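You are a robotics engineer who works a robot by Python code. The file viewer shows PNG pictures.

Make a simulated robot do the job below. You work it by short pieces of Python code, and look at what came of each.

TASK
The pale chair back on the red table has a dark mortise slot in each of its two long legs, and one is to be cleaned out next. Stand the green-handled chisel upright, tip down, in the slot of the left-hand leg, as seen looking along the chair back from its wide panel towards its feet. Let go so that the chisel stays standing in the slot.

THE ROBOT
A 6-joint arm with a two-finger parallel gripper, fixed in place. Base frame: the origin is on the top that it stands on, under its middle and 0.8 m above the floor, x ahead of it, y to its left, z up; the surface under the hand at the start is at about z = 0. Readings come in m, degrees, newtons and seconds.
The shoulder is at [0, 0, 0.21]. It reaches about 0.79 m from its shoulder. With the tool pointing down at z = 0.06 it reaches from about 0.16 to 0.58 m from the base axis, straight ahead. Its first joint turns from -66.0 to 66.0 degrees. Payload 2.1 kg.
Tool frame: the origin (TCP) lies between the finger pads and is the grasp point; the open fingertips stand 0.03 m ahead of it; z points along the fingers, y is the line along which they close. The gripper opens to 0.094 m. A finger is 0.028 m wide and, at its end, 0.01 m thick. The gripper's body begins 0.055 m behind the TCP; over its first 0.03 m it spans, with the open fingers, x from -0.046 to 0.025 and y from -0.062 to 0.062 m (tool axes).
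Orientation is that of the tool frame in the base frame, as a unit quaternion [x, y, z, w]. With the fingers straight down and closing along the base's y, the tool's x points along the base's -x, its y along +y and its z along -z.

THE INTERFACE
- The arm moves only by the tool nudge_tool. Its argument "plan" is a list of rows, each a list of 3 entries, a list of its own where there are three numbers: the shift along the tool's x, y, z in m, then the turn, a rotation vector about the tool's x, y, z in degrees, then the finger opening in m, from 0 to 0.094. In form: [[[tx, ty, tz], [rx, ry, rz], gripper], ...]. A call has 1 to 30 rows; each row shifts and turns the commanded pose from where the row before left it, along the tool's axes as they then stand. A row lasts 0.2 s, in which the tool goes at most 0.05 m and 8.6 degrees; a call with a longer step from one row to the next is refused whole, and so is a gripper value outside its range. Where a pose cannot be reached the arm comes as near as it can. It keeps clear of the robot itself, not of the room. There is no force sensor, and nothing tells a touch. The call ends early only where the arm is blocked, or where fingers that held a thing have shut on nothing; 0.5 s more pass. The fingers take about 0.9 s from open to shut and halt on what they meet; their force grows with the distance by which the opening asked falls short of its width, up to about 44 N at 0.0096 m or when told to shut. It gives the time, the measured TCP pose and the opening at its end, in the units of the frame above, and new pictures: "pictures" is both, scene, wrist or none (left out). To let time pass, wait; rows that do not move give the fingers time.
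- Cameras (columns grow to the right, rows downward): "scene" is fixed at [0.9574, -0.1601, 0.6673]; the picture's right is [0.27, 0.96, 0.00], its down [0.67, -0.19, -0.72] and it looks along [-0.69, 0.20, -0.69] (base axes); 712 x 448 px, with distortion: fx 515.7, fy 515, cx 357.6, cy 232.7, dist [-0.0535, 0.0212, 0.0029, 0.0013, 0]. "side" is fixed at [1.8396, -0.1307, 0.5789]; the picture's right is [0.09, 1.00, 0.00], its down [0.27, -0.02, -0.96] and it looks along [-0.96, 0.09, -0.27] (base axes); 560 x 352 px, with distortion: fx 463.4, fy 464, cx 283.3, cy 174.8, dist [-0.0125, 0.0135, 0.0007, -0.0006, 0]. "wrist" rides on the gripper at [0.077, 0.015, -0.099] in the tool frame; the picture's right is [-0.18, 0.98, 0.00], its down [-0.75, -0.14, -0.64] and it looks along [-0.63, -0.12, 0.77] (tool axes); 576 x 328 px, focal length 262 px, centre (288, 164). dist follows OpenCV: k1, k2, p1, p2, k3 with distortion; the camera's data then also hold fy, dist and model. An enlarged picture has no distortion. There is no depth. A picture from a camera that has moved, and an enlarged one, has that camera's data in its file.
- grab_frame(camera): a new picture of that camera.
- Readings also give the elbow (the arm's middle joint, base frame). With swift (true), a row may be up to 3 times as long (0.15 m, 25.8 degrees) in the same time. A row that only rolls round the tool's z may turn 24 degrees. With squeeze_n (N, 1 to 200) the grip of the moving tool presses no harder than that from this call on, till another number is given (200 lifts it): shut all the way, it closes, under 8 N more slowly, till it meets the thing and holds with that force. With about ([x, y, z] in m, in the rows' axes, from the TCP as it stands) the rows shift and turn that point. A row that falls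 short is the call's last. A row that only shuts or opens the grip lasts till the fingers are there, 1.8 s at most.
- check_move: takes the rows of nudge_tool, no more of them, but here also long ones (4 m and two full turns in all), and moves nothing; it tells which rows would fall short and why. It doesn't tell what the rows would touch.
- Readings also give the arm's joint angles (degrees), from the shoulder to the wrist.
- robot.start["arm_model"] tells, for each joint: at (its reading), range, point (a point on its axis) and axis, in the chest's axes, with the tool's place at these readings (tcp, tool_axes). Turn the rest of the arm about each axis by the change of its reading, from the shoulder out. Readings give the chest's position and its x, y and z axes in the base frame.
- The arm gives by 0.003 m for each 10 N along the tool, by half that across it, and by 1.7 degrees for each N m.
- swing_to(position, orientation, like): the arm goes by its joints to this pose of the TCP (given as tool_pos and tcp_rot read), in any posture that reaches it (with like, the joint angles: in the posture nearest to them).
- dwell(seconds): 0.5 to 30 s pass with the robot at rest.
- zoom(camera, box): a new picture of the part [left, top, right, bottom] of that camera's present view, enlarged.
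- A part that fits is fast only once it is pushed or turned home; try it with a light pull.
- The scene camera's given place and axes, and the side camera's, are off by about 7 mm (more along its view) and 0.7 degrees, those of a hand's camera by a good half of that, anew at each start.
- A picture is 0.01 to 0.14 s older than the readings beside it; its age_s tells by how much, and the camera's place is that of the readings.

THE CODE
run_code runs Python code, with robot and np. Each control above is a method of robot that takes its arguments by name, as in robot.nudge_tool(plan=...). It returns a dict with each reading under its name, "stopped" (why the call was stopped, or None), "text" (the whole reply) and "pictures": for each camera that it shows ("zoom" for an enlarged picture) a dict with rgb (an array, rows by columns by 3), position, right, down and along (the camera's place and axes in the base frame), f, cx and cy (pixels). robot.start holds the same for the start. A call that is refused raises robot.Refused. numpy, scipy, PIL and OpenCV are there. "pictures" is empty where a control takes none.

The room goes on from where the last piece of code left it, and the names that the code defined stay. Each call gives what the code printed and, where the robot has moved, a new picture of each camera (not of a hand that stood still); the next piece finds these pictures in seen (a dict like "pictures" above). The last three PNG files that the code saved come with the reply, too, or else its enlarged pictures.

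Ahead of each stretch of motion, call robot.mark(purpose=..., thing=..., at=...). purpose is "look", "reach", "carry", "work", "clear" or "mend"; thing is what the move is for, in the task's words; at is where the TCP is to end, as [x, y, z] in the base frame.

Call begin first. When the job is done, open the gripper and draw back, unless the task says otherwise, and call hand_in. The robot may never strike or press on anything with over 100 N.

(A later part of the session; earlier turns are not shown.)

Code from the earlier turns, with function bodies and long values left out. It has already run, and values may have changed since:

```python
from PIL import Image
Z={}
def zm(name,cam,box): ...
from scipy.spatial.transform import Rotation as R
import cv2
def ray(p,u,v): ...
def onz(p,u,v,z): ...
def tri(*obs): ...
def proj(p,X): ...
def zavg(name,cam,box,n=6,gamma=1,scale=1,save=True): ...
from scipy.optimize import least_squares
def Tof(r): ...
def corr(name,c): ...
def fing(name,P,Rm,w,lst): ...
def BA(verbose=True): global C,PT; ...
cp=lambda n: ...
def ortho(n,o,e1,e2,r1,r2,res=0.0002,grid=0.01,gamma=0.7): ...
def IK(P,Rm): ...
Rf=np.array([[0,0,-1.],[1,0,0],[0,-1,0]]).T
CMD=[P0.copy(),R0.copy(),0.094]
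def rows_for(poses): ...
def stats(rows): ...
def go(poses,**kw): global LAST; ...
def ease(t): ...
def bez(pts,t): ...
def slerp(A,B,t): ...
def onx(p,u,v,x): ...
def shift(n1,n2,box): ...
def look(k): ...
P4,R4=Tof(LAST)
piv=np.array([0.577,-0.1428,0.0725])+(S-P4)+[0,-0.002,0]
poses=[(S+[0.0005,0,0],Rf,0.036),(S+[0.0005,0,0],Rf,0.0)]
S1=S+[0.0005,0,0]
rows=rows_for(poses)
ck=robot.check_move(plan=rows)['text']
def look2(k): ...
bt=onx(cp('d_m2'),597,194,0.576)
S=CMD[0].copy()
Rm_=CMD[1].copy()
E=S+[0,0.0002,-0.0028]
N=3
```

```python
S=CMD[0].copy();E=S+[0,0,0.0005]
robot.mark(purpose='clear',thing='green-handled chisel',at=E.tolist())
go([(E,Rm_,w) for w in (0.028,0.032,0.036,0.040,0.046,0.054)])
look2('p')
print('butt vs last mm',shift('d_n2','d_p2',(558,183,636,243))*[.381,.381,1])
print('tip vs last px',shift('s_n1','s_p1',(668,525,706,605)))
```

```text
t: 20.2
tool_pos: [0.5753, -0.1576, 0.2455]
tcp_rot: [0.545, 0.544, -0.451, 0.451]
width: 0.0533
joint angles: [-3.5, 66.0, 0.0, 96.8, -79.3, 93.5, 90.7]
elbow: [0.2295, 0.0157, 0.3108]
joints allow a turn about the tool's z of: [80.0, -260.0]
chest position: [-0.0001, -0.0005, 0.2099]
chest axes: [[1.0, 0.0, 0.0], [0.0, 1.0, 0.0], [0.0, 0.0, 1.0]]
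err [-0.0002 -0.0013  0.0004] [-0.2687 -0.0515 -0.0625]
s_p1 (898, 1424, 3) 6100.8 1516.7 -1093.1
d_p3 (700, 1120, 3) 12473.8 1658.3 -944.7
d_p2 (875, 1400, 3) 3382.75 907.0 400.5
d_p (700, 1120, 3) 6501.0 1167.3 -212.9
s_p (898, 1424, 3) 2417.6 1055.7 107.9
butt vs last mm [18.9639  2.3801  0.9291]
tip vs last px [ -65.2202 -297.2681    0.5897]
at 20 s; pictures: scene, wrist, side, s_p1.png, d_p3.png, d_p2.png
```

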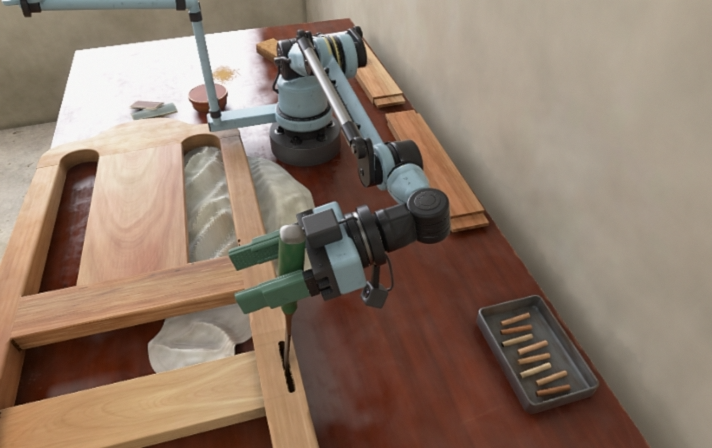

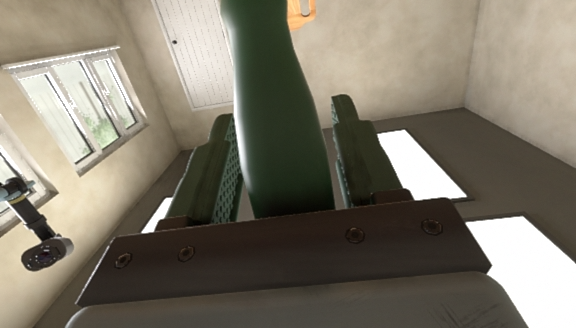

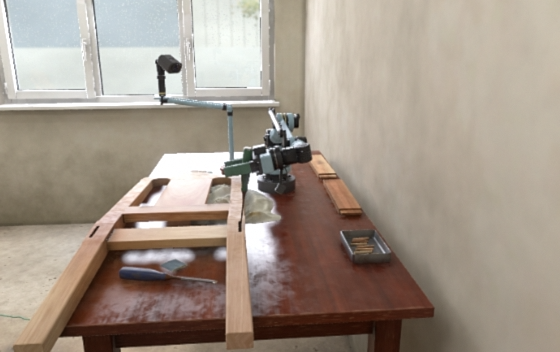

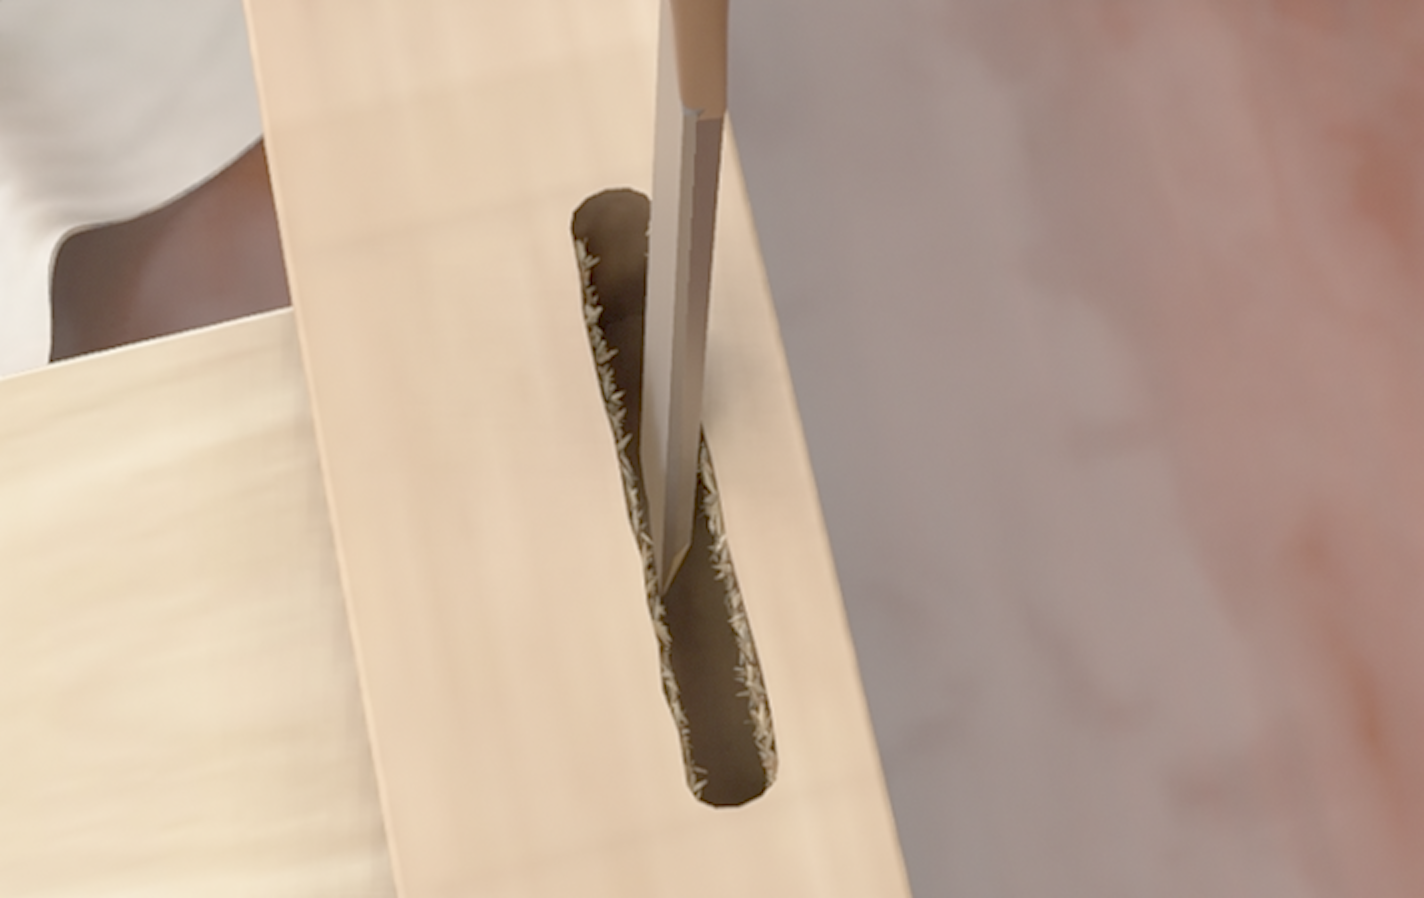

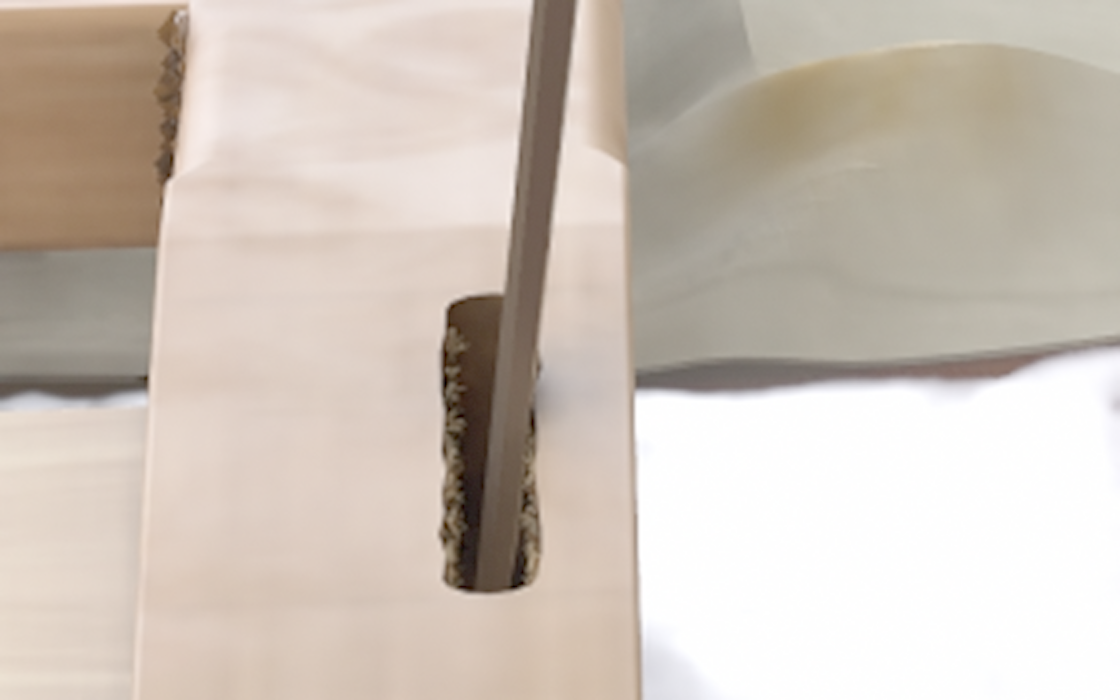

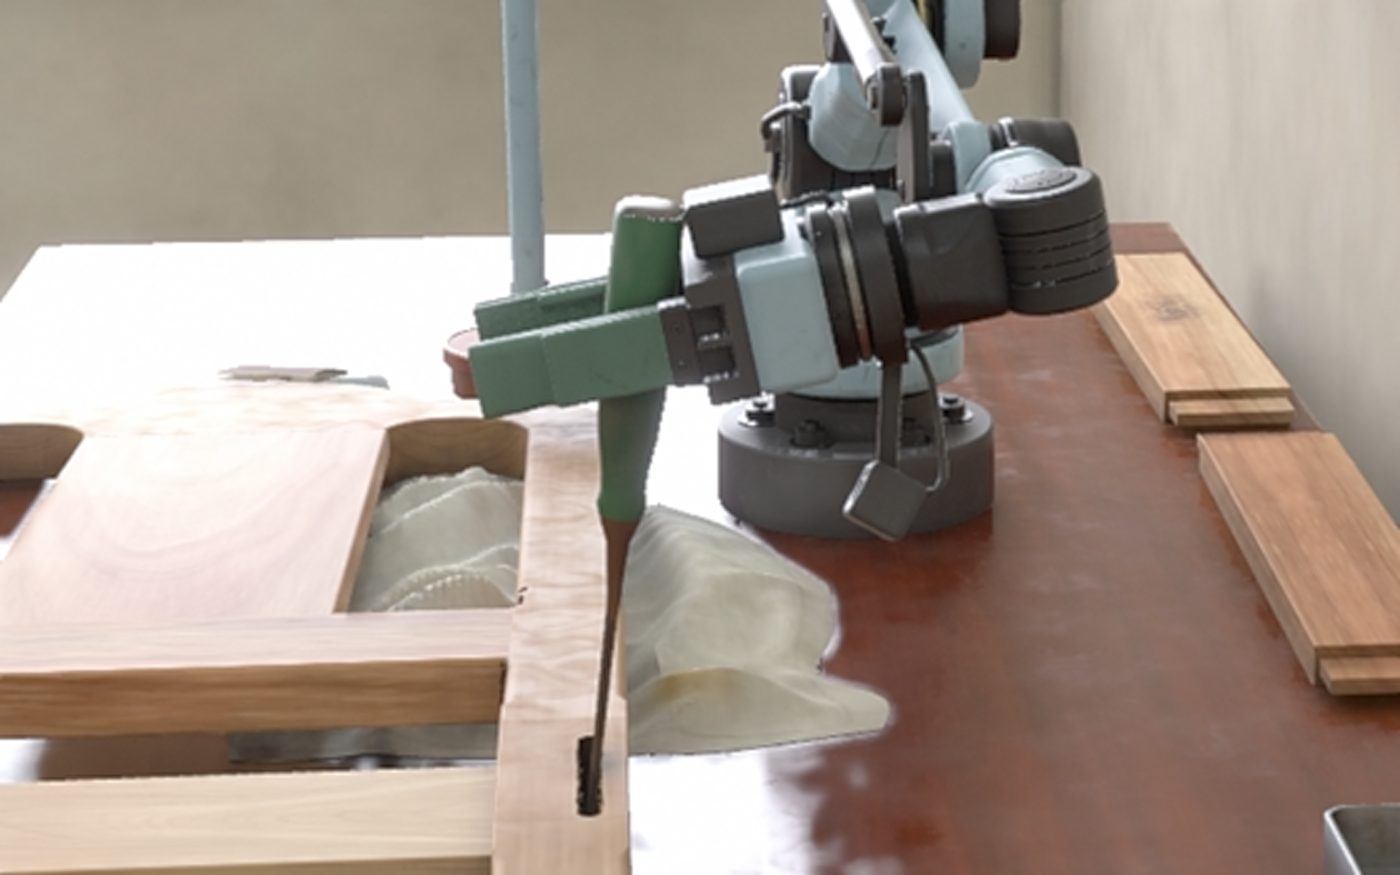

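```python
r=robot.dwell(seconds=2);print(r['t'])
look2('q')
print('butt mm',shift('d_p2','d_q2',(606,190,670,250))*[.381,.381,1])
print('tip px',shift('s_p1','s_q1',(668,520,700,590)))
print('shoulder px',shift('s_p1','s_q1',(665,70,722,150)))
print('ferrule px',shift('d_p2','d_q2',(600,480,645,545)))
```

```text
22.2
s_q1 (898, 1424, 3) 6100.8 1516.7 -1093.1
d_q3 (700, 1120, 3) 12473.8 1658.3 -944.7
d_q2 (875, 1400, 3) 3382.75 907.0 400.5
d_q (700, 1120, 3) 6501.0 1167.3 -212.9
s_q (898, 1424, 3) 2417.6 1055.7 107.9
butt mm [0.1141 0.2081 0.9893]
tip px [ 3.8417 -0.4882  0.9805]
shoulder px [3.9949 2.133  0.9969]
ferrule px [0.3158 0.2537 0.9903]
at 22 s; pictures: scene, wrist, side, s_q1.png, d_q3.png, d_q2.png
```

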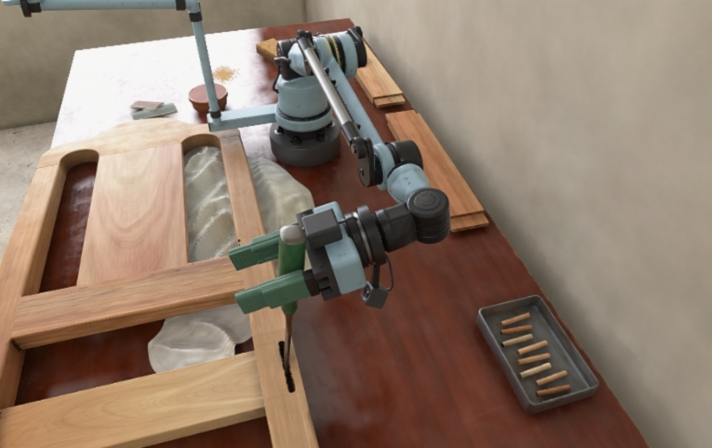

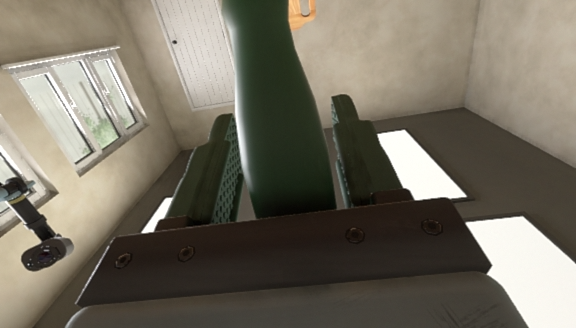

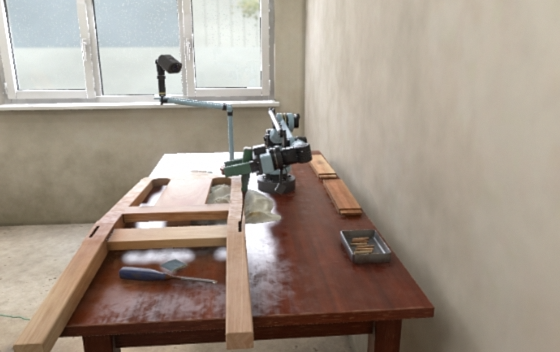

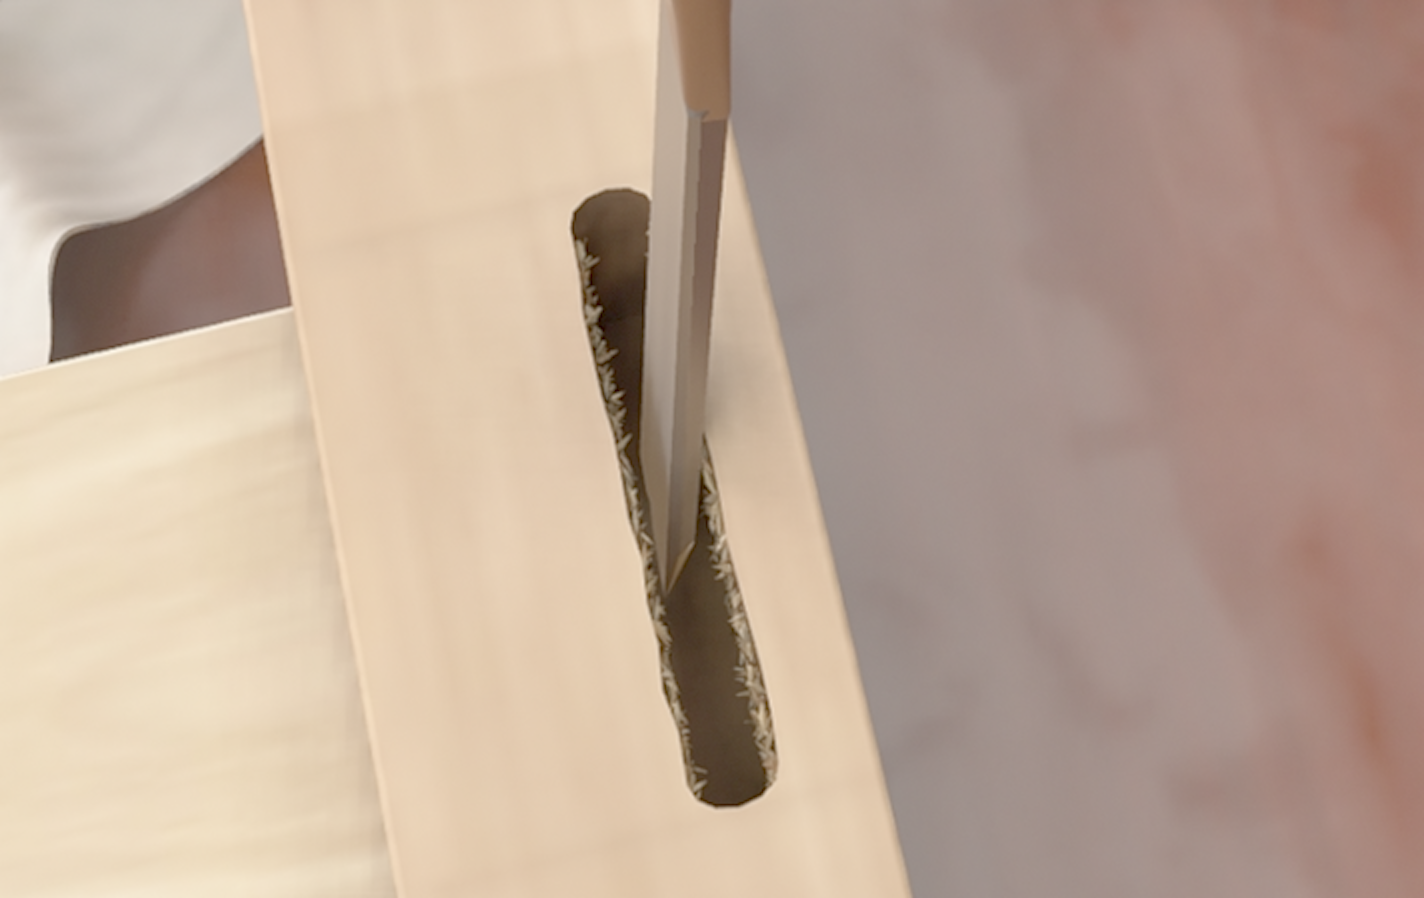

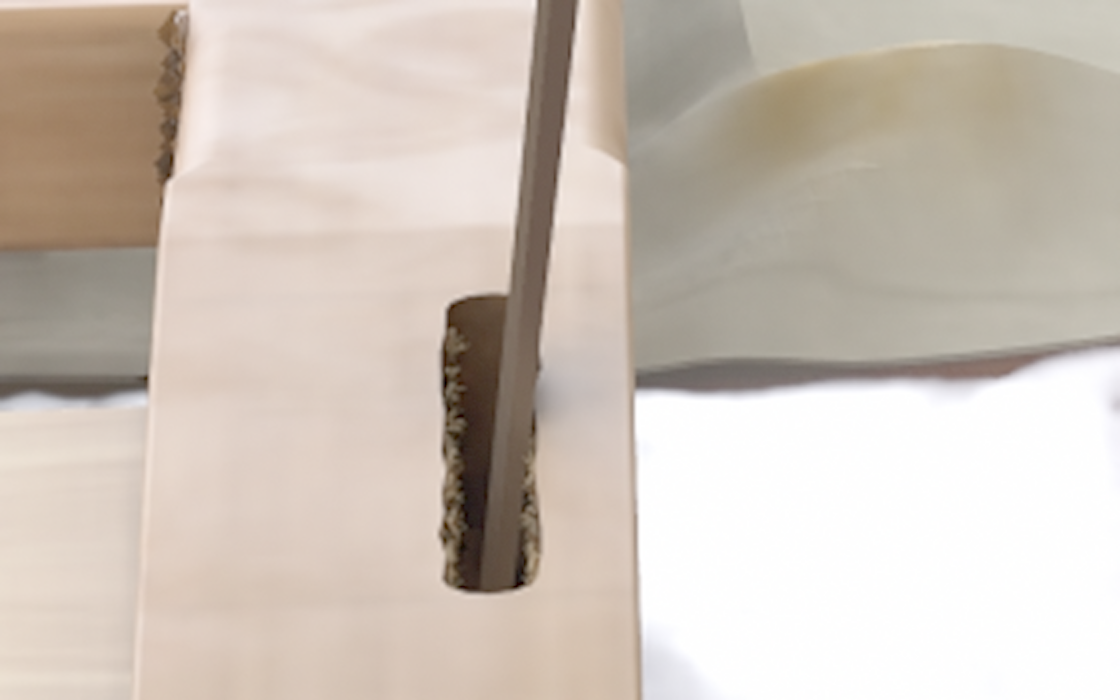

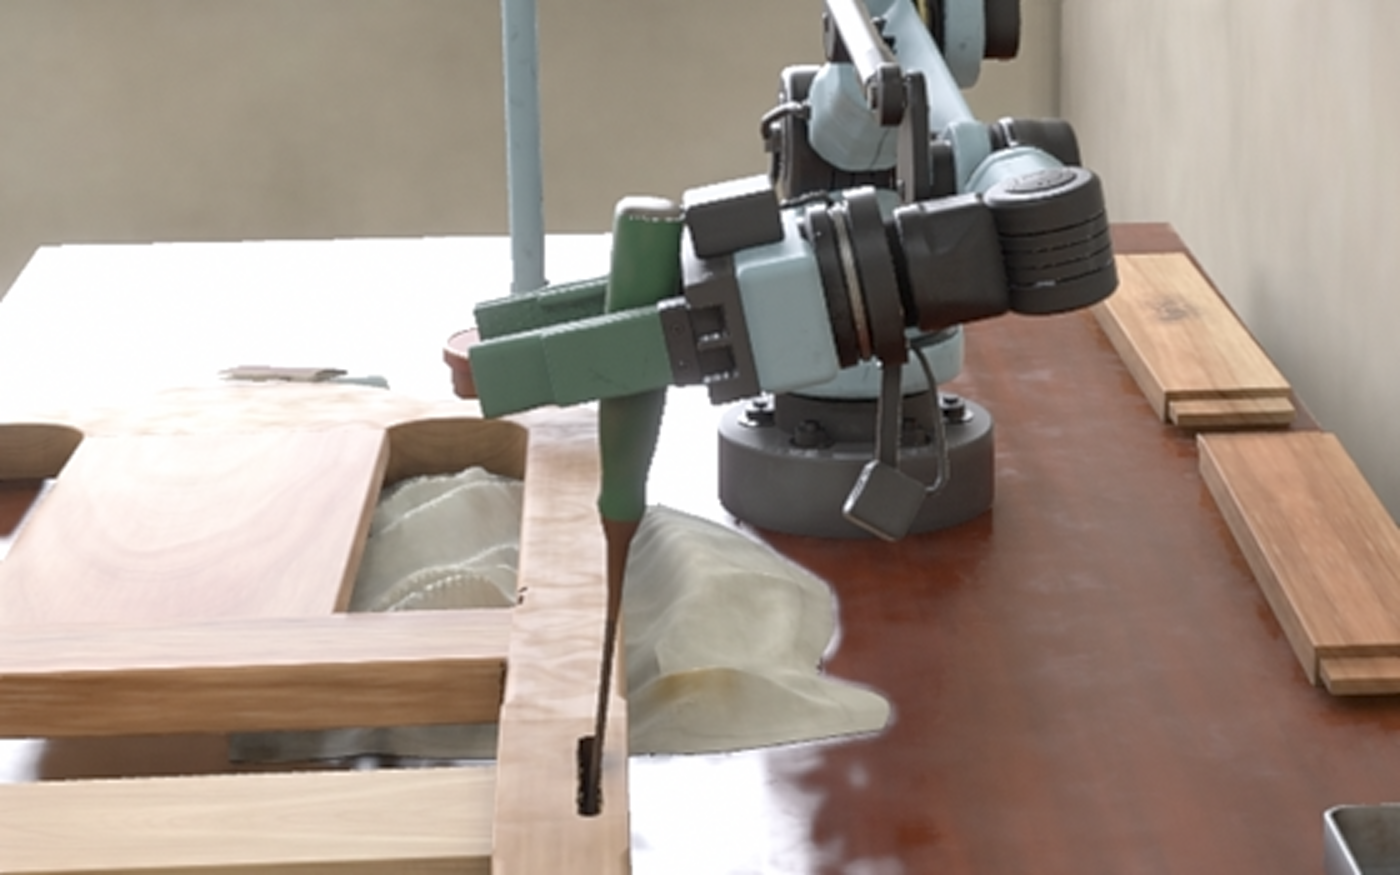

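```python
for i in range(3):
    r=robot.dwell(seconds=0.5)
    zavg('s_t','scene',[250,325,330,400],n=2,scale=2,save=False)
    zavg('s_tt','scene',[215,210,355,400],n=2,scale=2,save=(i==2))
    print(r['t'],'tip',shift('s_q1','s_t',(668,520,700,590)),'shoulder',shift('s_q1','s_t',(675,70,722,150)),'butt',shift('s_q','s_tt',(705,70,780,170)))
def edge(n,v,u0,u1):
    g=Z[n]['rgb'][v-6:v+7,u0:u1].mean((0,2));d=np.abs(np.gradient(g));i=d.argmax();w=d[max(i-3,0):i+4];return u0+(w*np.arange(max(i-3,0),max(i-3,0)+len(w))).sum()/w.sum()
for n in ('s_p1','s_q1','s_t'): print(n,'far edge',edge(n,330,630,660),'near edge',edge(n,250,700,735))
```

```text
s_t (898, 1424, 3) 6100.8 1516.7 -1093.1
s_tt (898, 1424, 3) 2417.6 1055.7 107.9
22.7 tip [ 0.9299 -0.1607  0.9894] shoulder [1.1317 0.6738 0.9981] butt [-0.1113  0.8941  0.9985]
s_t (898, 1424, 3) 6100.8 1516.7 -1093.1
s_tt (898, 1424, 3) 2417.6 1055.7 107.9
23.2 tip [ 1.928  -0.8641  0.9847] shoulder [1.8493 1.277  0.9979] butt [0.1884 1.317  0.998 ]
s_t (898, 1424, 3) 6100.8 1516.7 -1093.1
s_tt (898, 1424, 3) 2417.6 1055.7 107.9
23.7 tip [6.093  0.0566 0.9873] shoulder [ 8.4097 13.0804  0.9916] butt [ 3.1246 14.3577  0.9866]
s_p1 far edge 644.9650425989676 near edge 712.9607047840116
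s_q1 far edge 644.7877224244088 near edge 716.9942877063071
s_t far edge 644.5871324021765 near edge 724.7951446982267
at 24 s; pictures: scene, wrist, side, s_tt.png
```

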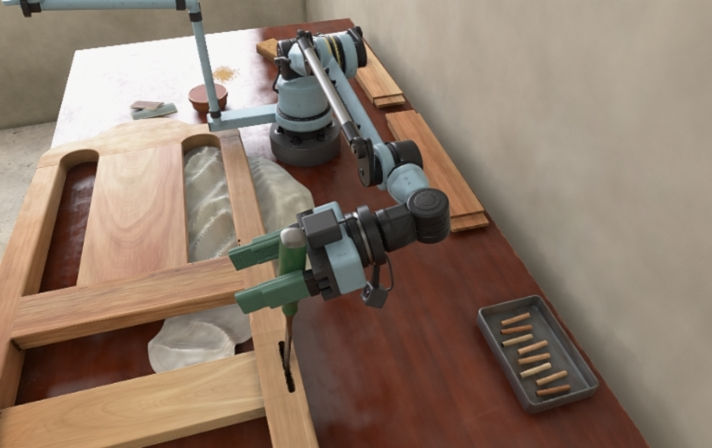

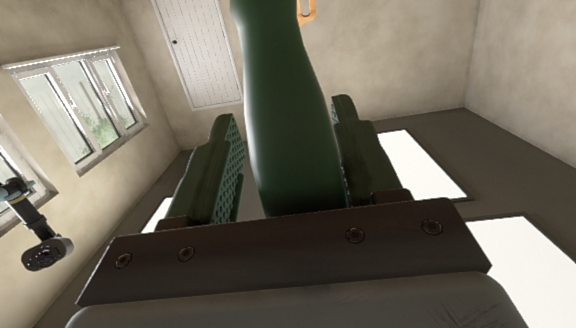

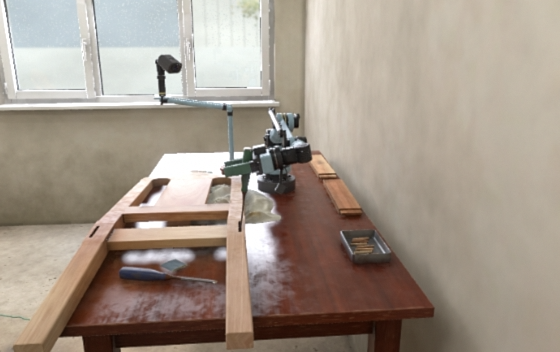

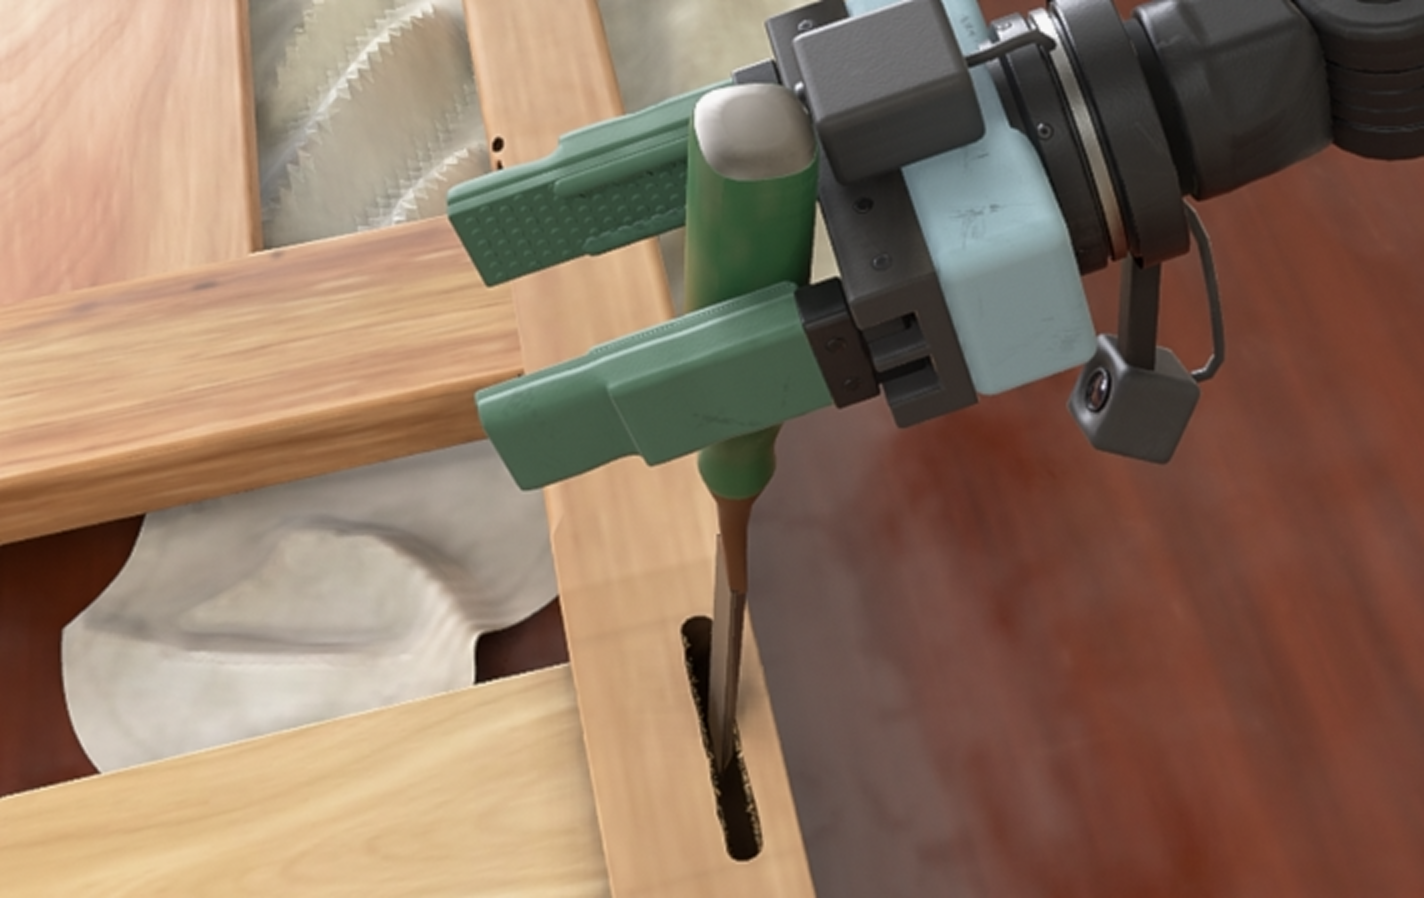

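```python
look2('r')
zavg('w_r','wrist',[150,0,450,220],n=2,scale=2,gamma=.6)
print('butt',shift('s_tt','s_r',(705,85,780,185)))
print('butt side',shift('d_q2','d_r2',(606,190,670,250))*[.381,.381,1])
Image.open('s_r1.png').save('s_r1b.png')
```

```text
s_r1 (898, 1424, 3) 6100.8 1516.7 -1093.1
d_r3 (700, 1120, 3) 12473.8 1658.3 -944.7
d_r2 (875, 1400, 3) 3382.75 907.0 400.5
d_r (700, 1120, 3) 6501.0 1167.3 -212.9
s_r (898, 1424, 3) 2417.6 1055.7 107.9
w_r (656, 1152, 3) 779.8 540.7 489.5
butt [0.0159 0.05   0.9999]
butt side [0.1115 1.0331 0.9873]
at 24 s; pictures: d_r2.png, w_r.png, s_r1b.png
```

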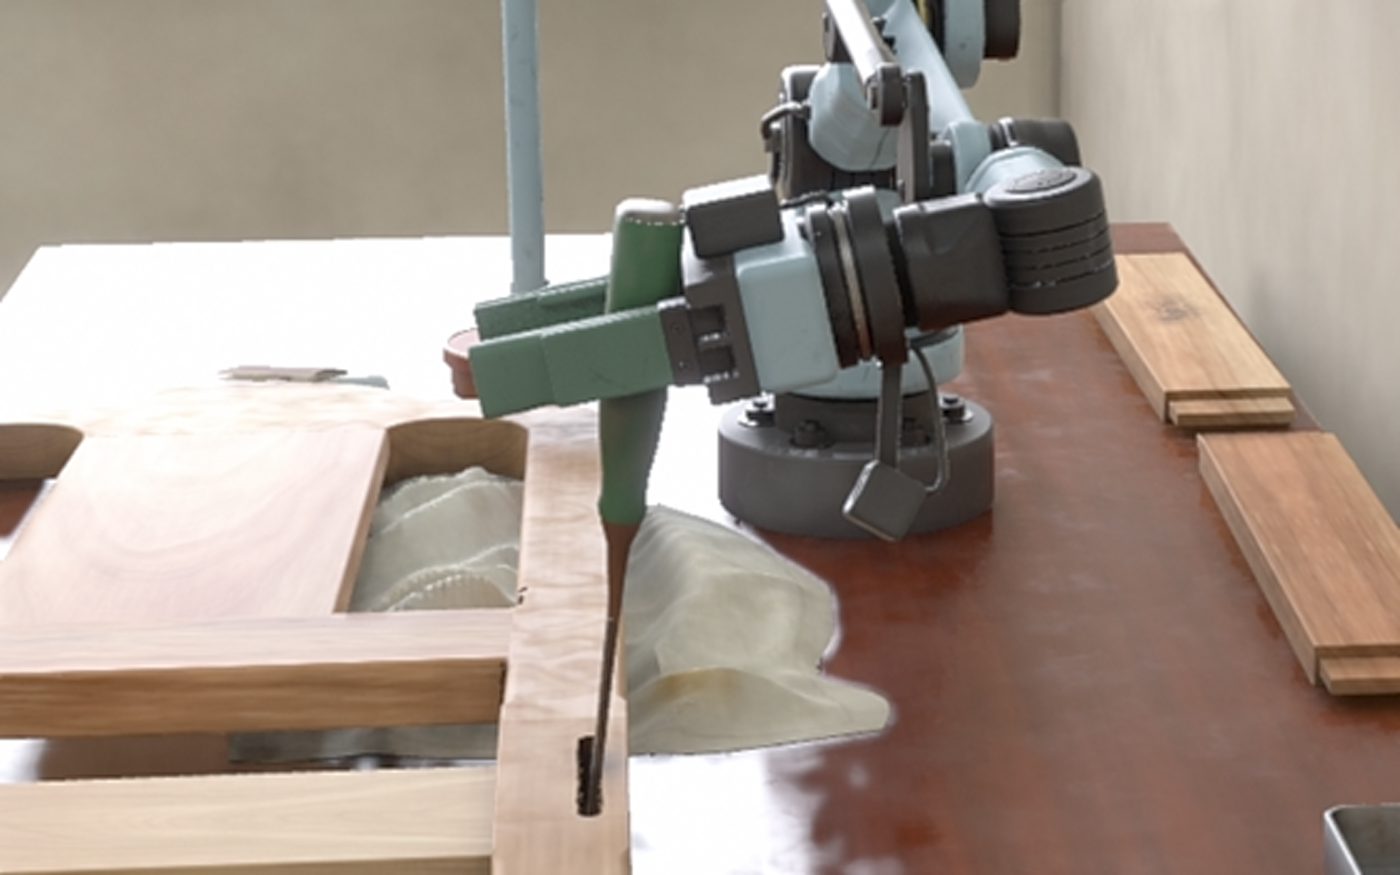

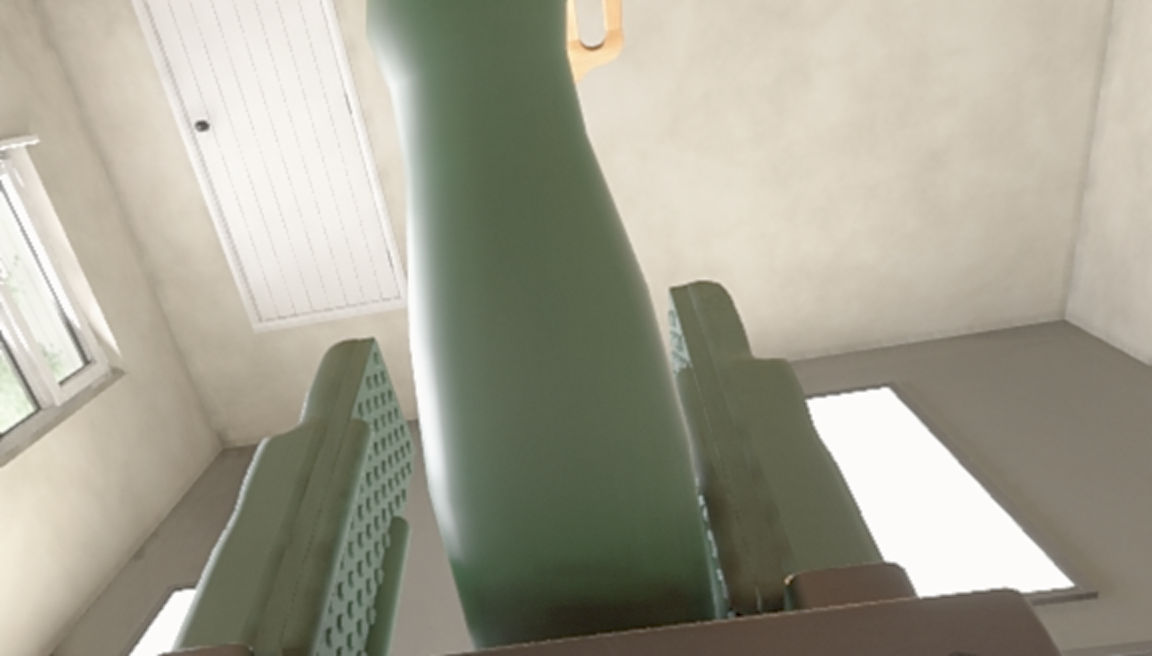

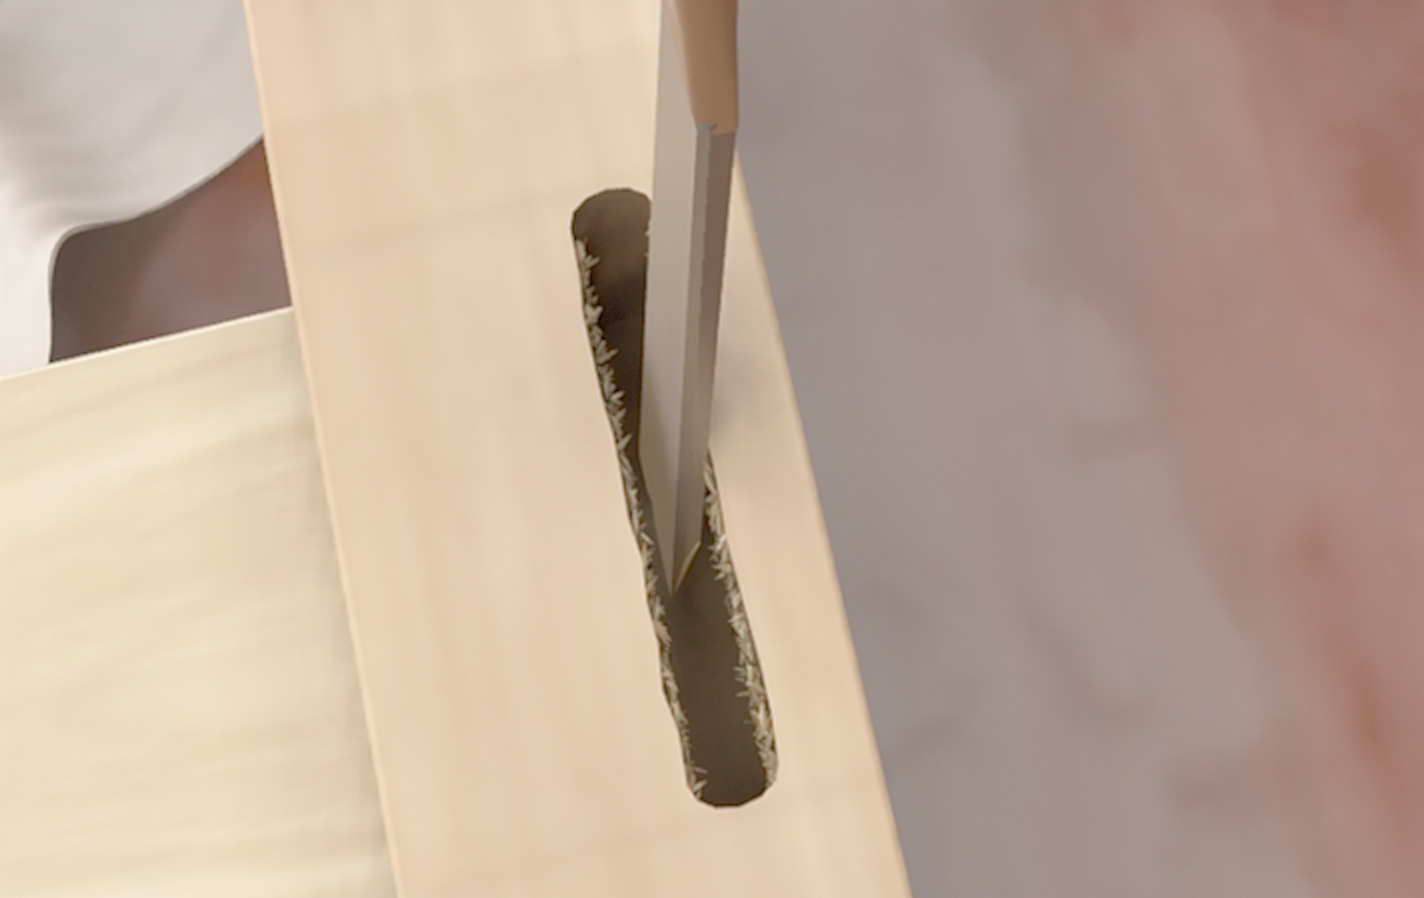

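```python
def fitline(n,p,q,v0,v1,hw=5):
    g=cv2.GaussianBlur((Z[n]['rgb']/255)**.5,(0,0),1.2);pts=[]
    for v in range(v0,v1,4):
        u=p[0]+(q[0]-p[0])*(v-p[1])/(q[1]-p[1]);u0=int(round(u))-hw
        d=np.linalg.norm(g[v,u0+1:u0+2*hw+2]-g[v,u0-1:u0+2*hw],axis=1);i=d.argmax()
        if 0<i<len(d)-1: pts.append((v,u0+i+0.5*(d[i-1]-d[i+1])/(d[i-1]-2*d[i]+d[i+1])))
    pts=np.array(pts);s=least_squares(lambda c:c[0]+c[1]*pts[:,0]-pts[:,1],[p[0],0],loss='soft_l1',f_scale=.5).x
    return s
ST={'k':[((706,0),(625,410)),((752,92),(655,545)),((786,97),(679,547))],
'n':[((605,0),(655,440)),((631,100),(688,590)),((672,106),(709,533))],
'p':[((660,0),(640,445)),((684,112),(662,597)),((724,118),(689,546))],
'r':[((661,0),(639,445)),((697,125),(673,597)),((735,132),(700,543))]}
for k,L in ST.items():
    n='s_'+k+'1';p=cp(n);out=[]
    for (pp,qq),dx,(v0,v1) in zip(L,(-.0094,.0094,.0074),((30,390),(140,420),(140,420))):
        c=fitline(n,pp,qq,v0,v1);A=onx(p,c[0]+c[1]*100,100,0.576+dx);B=onx(p,c[0]+c[1]*500,500,0.576+dx)
        f=lambda z:1000*(A[1]+(B[1]-A[1])*(z-A[2])/(B[2]-A[2]))
        out.append((round(f(.072),2),round(f(.045),2),round(np.degrees(np.arctan((A[1]-B[1])/(A[2]-B[2]))),1)))
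    print(k,[tuple(map(float,o)) for o in out])
Image.fromarray(np.hstack([cv2.resize((255*(Z['s_'+k+'1']['rgb'][330:680,590:760]/255)**.42).astype(np.uint8),None,fx=2,fy=2,interpolation=cv2.INTER_CUBIC) for k in 'knpr'])).save('o.png')
```

```text
k [(-146.77, -152.76, 12.5), (-146.57, -152.49, 12.4), (-142.66, -148.96, 13.2)]
n [(-147.23, -148.08, 1.8), (-147.14, -147.92, 1.6), (-143.38, -144.51, 2.4)]
p [(-146.48, -149.82, 7.0), (-147.54, -150.8, 6.9), (-143.5, -147.12, 7.6)]
r [(-146.53, -149.95, 7.2), (-146.2, -149.56, 7.1), (-142.36, -146.13, 7.9)]
at 24 s; pictures: o.png
```

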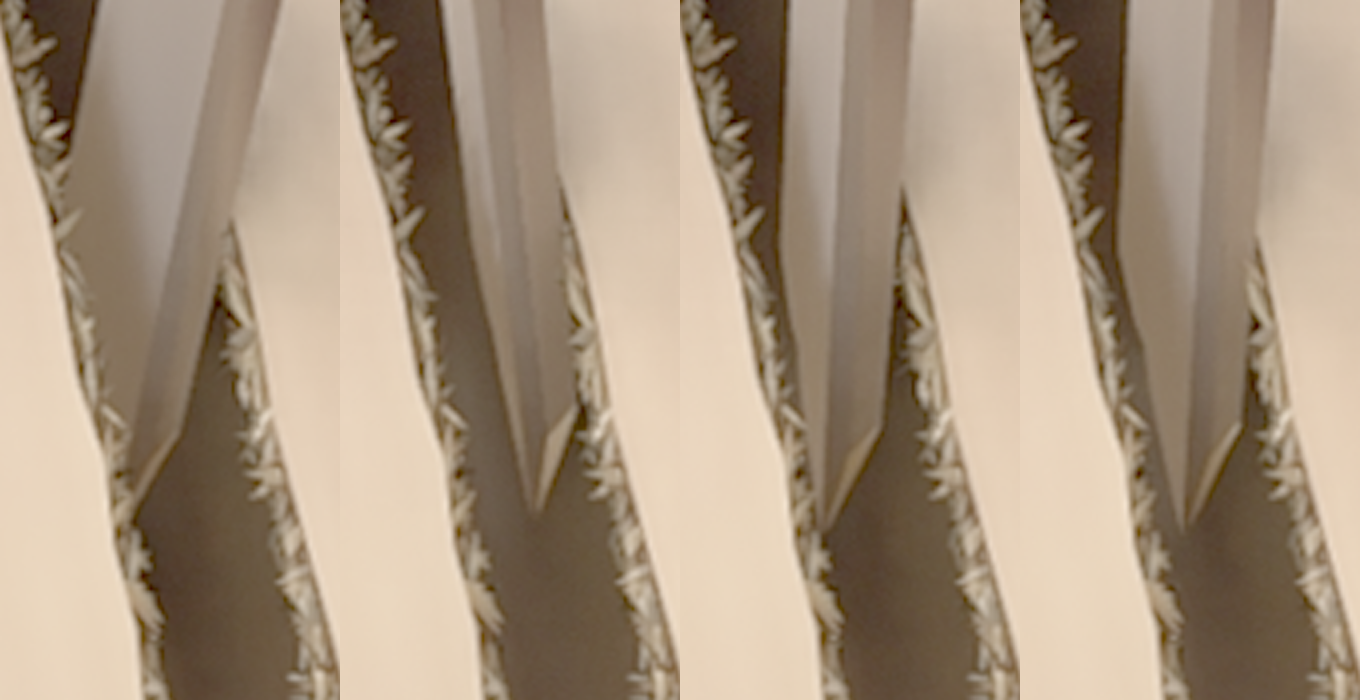

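```python
P5,R5=Tof(r)
for k in 'npqr':
    s1=shift('s_r','s_'+k,(700,88,790,190));s2=shift('d_r2','d_'+k+'2',(608,192,672,250))
    print(k,tri((cp('s_r'),752+s1[0],124+s1[1]),(cp('d_r2'),648+s2[0],207+s2[1])))
print('tip corners r',onz(cp('s_r1'),673,597,0.0445),onz(cp('s_r1'),639,450,0.045))
print('tip corners n',onz(cp('s_n1'),688,590,0.045),onz(cp('s_n1'),656,450,0.045))
ax=np.array([0,np.sin(np.radians(7.3)),np.cos(np.radians(7.3))])
o=np.array([P5[0],-0.148,0.045])+0.205*ax
print(R5.T@(o-P5))
Image.fromarray(ortho('w_r',o,np.array([1.,0,0]),ax,(-.04,.04),(-.07,.03),res=0.00012,gamma=.5)).save('o.png')
```

```text
n (array([ 0.576 , -0.1384,  0.302 ]), [0.0006, 0.0006])
p (array([ 0.5806, -0.1194,  0.3002]), [0.0003, 0.0003])
q (array([ 0.5813, -0.1193,  0.3002]), [0.0003, 0.0003])
r (array([ 0.5857, -0.1193,  0.3001]), [0.0003, 0.0003])
tip corners r [ 0.5863 -0.1495  0.0445] [ 0.5667 -0.1498  0.045 ]
tip corners n [ 0.5862 -0.1477  0.045 ] [ 0.5673 -0.1479  0.045 ]
[ 0.0039 -0.     -0.0357]
at 24 s; pictures: o.png
```

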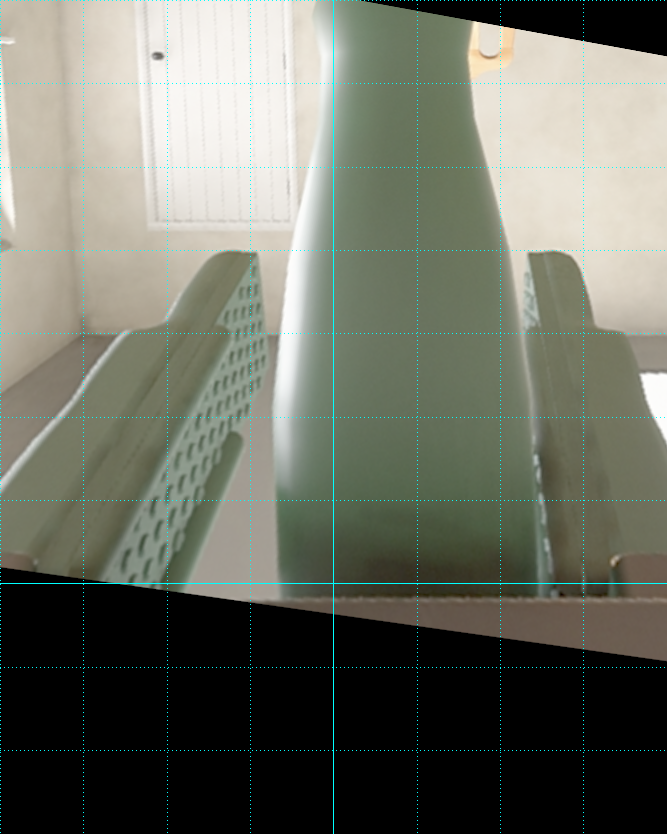

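```python
S=CMD[0].copy();Rm_=CMD[1].copy()
S1=S+[0.0078,0,0.0005];Ra=R.from_euler('y',2.0,degrees=True).as_matrix()@Rm_
poses=[(S+(S1-S)*t,slerp(Rm_,Ra,t),w) for t,w in ((0.3,0.046),(0.7,0.040),(1,0.036))]+[(S1,Ra,0.0)]
piv=np.array([0.577,-0.1425,0.072])+(S-P5)
axs=R.from_euler('y',1.9,degrees=True).apply([1,0,0]);N=6
for t in np.arange(1,N+1)/N:
    Q=R.from_rotvec(axs*np.radians(7.1)*ease(t)).as_matrix()
    poses.append((piv+Q@(S1-piv)+np.array([-0.001,0.0012,0.002])*ease(min(1,2*t)),Q@Ra,0.0))
rows=rows_for(poses);stats(rows);ck=robot.check_move(plan=rows)['text'];print(ck,IK(*poses[-1][:2]))
assert 'every row' in ck
robot.mark(purpose='mend',thing='green-handled chisel, set upright against the slot wall',at=poses[-1][0].tolist())
go(poses)
look2('u')
```

```text
10 0.005213545570428689 1.7092592592592593
every row is in reach [ -0.9598  71.7657 153.6129 -71.8702  88.9831  96.1422]
t: 26.9
tool_pos: [0.5823, -0.1774, 0.2464]
tcp_rot: [0.563, 0.58, -0.426, 0.406]
width: 0.0348
joint angles: [-0.8, 69.7, 0.0, 88.0, -72.1, 91.4, 88.2]
elbow: [0.2328, 0.0042, 0.2959]
joints allow a turn about the tool's z of: [80.0, -260.0]
chest position: [-0.0001, -0.0005, 0.2099]
chest axes: [[1.0, 0.0, 0.0], [0.0, 1.0, 0.0], [0.0, 0.0, 1.0]]
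err [ 0.0001 -0.0009  0.0021] [-0.1999  0.1218  0.1549]
s_u1 (898, 1424, 3) 6100.8 1516.7 -1093.1
d_u3 (700, 1120, 3) 12473.8 1658.3 -944.7
d_u2 (875, 1400, 3) 3382.75 907.0 400.5
d_u (700, 1120, 3) 6501.0 1167.3 -212.9
s_u (898, 1424, 3) 2417.6 1055.7 107.9
at 27 s; pictures: scene, wrist, side, s_u1.png, d_u3.png, d_u2.png
```

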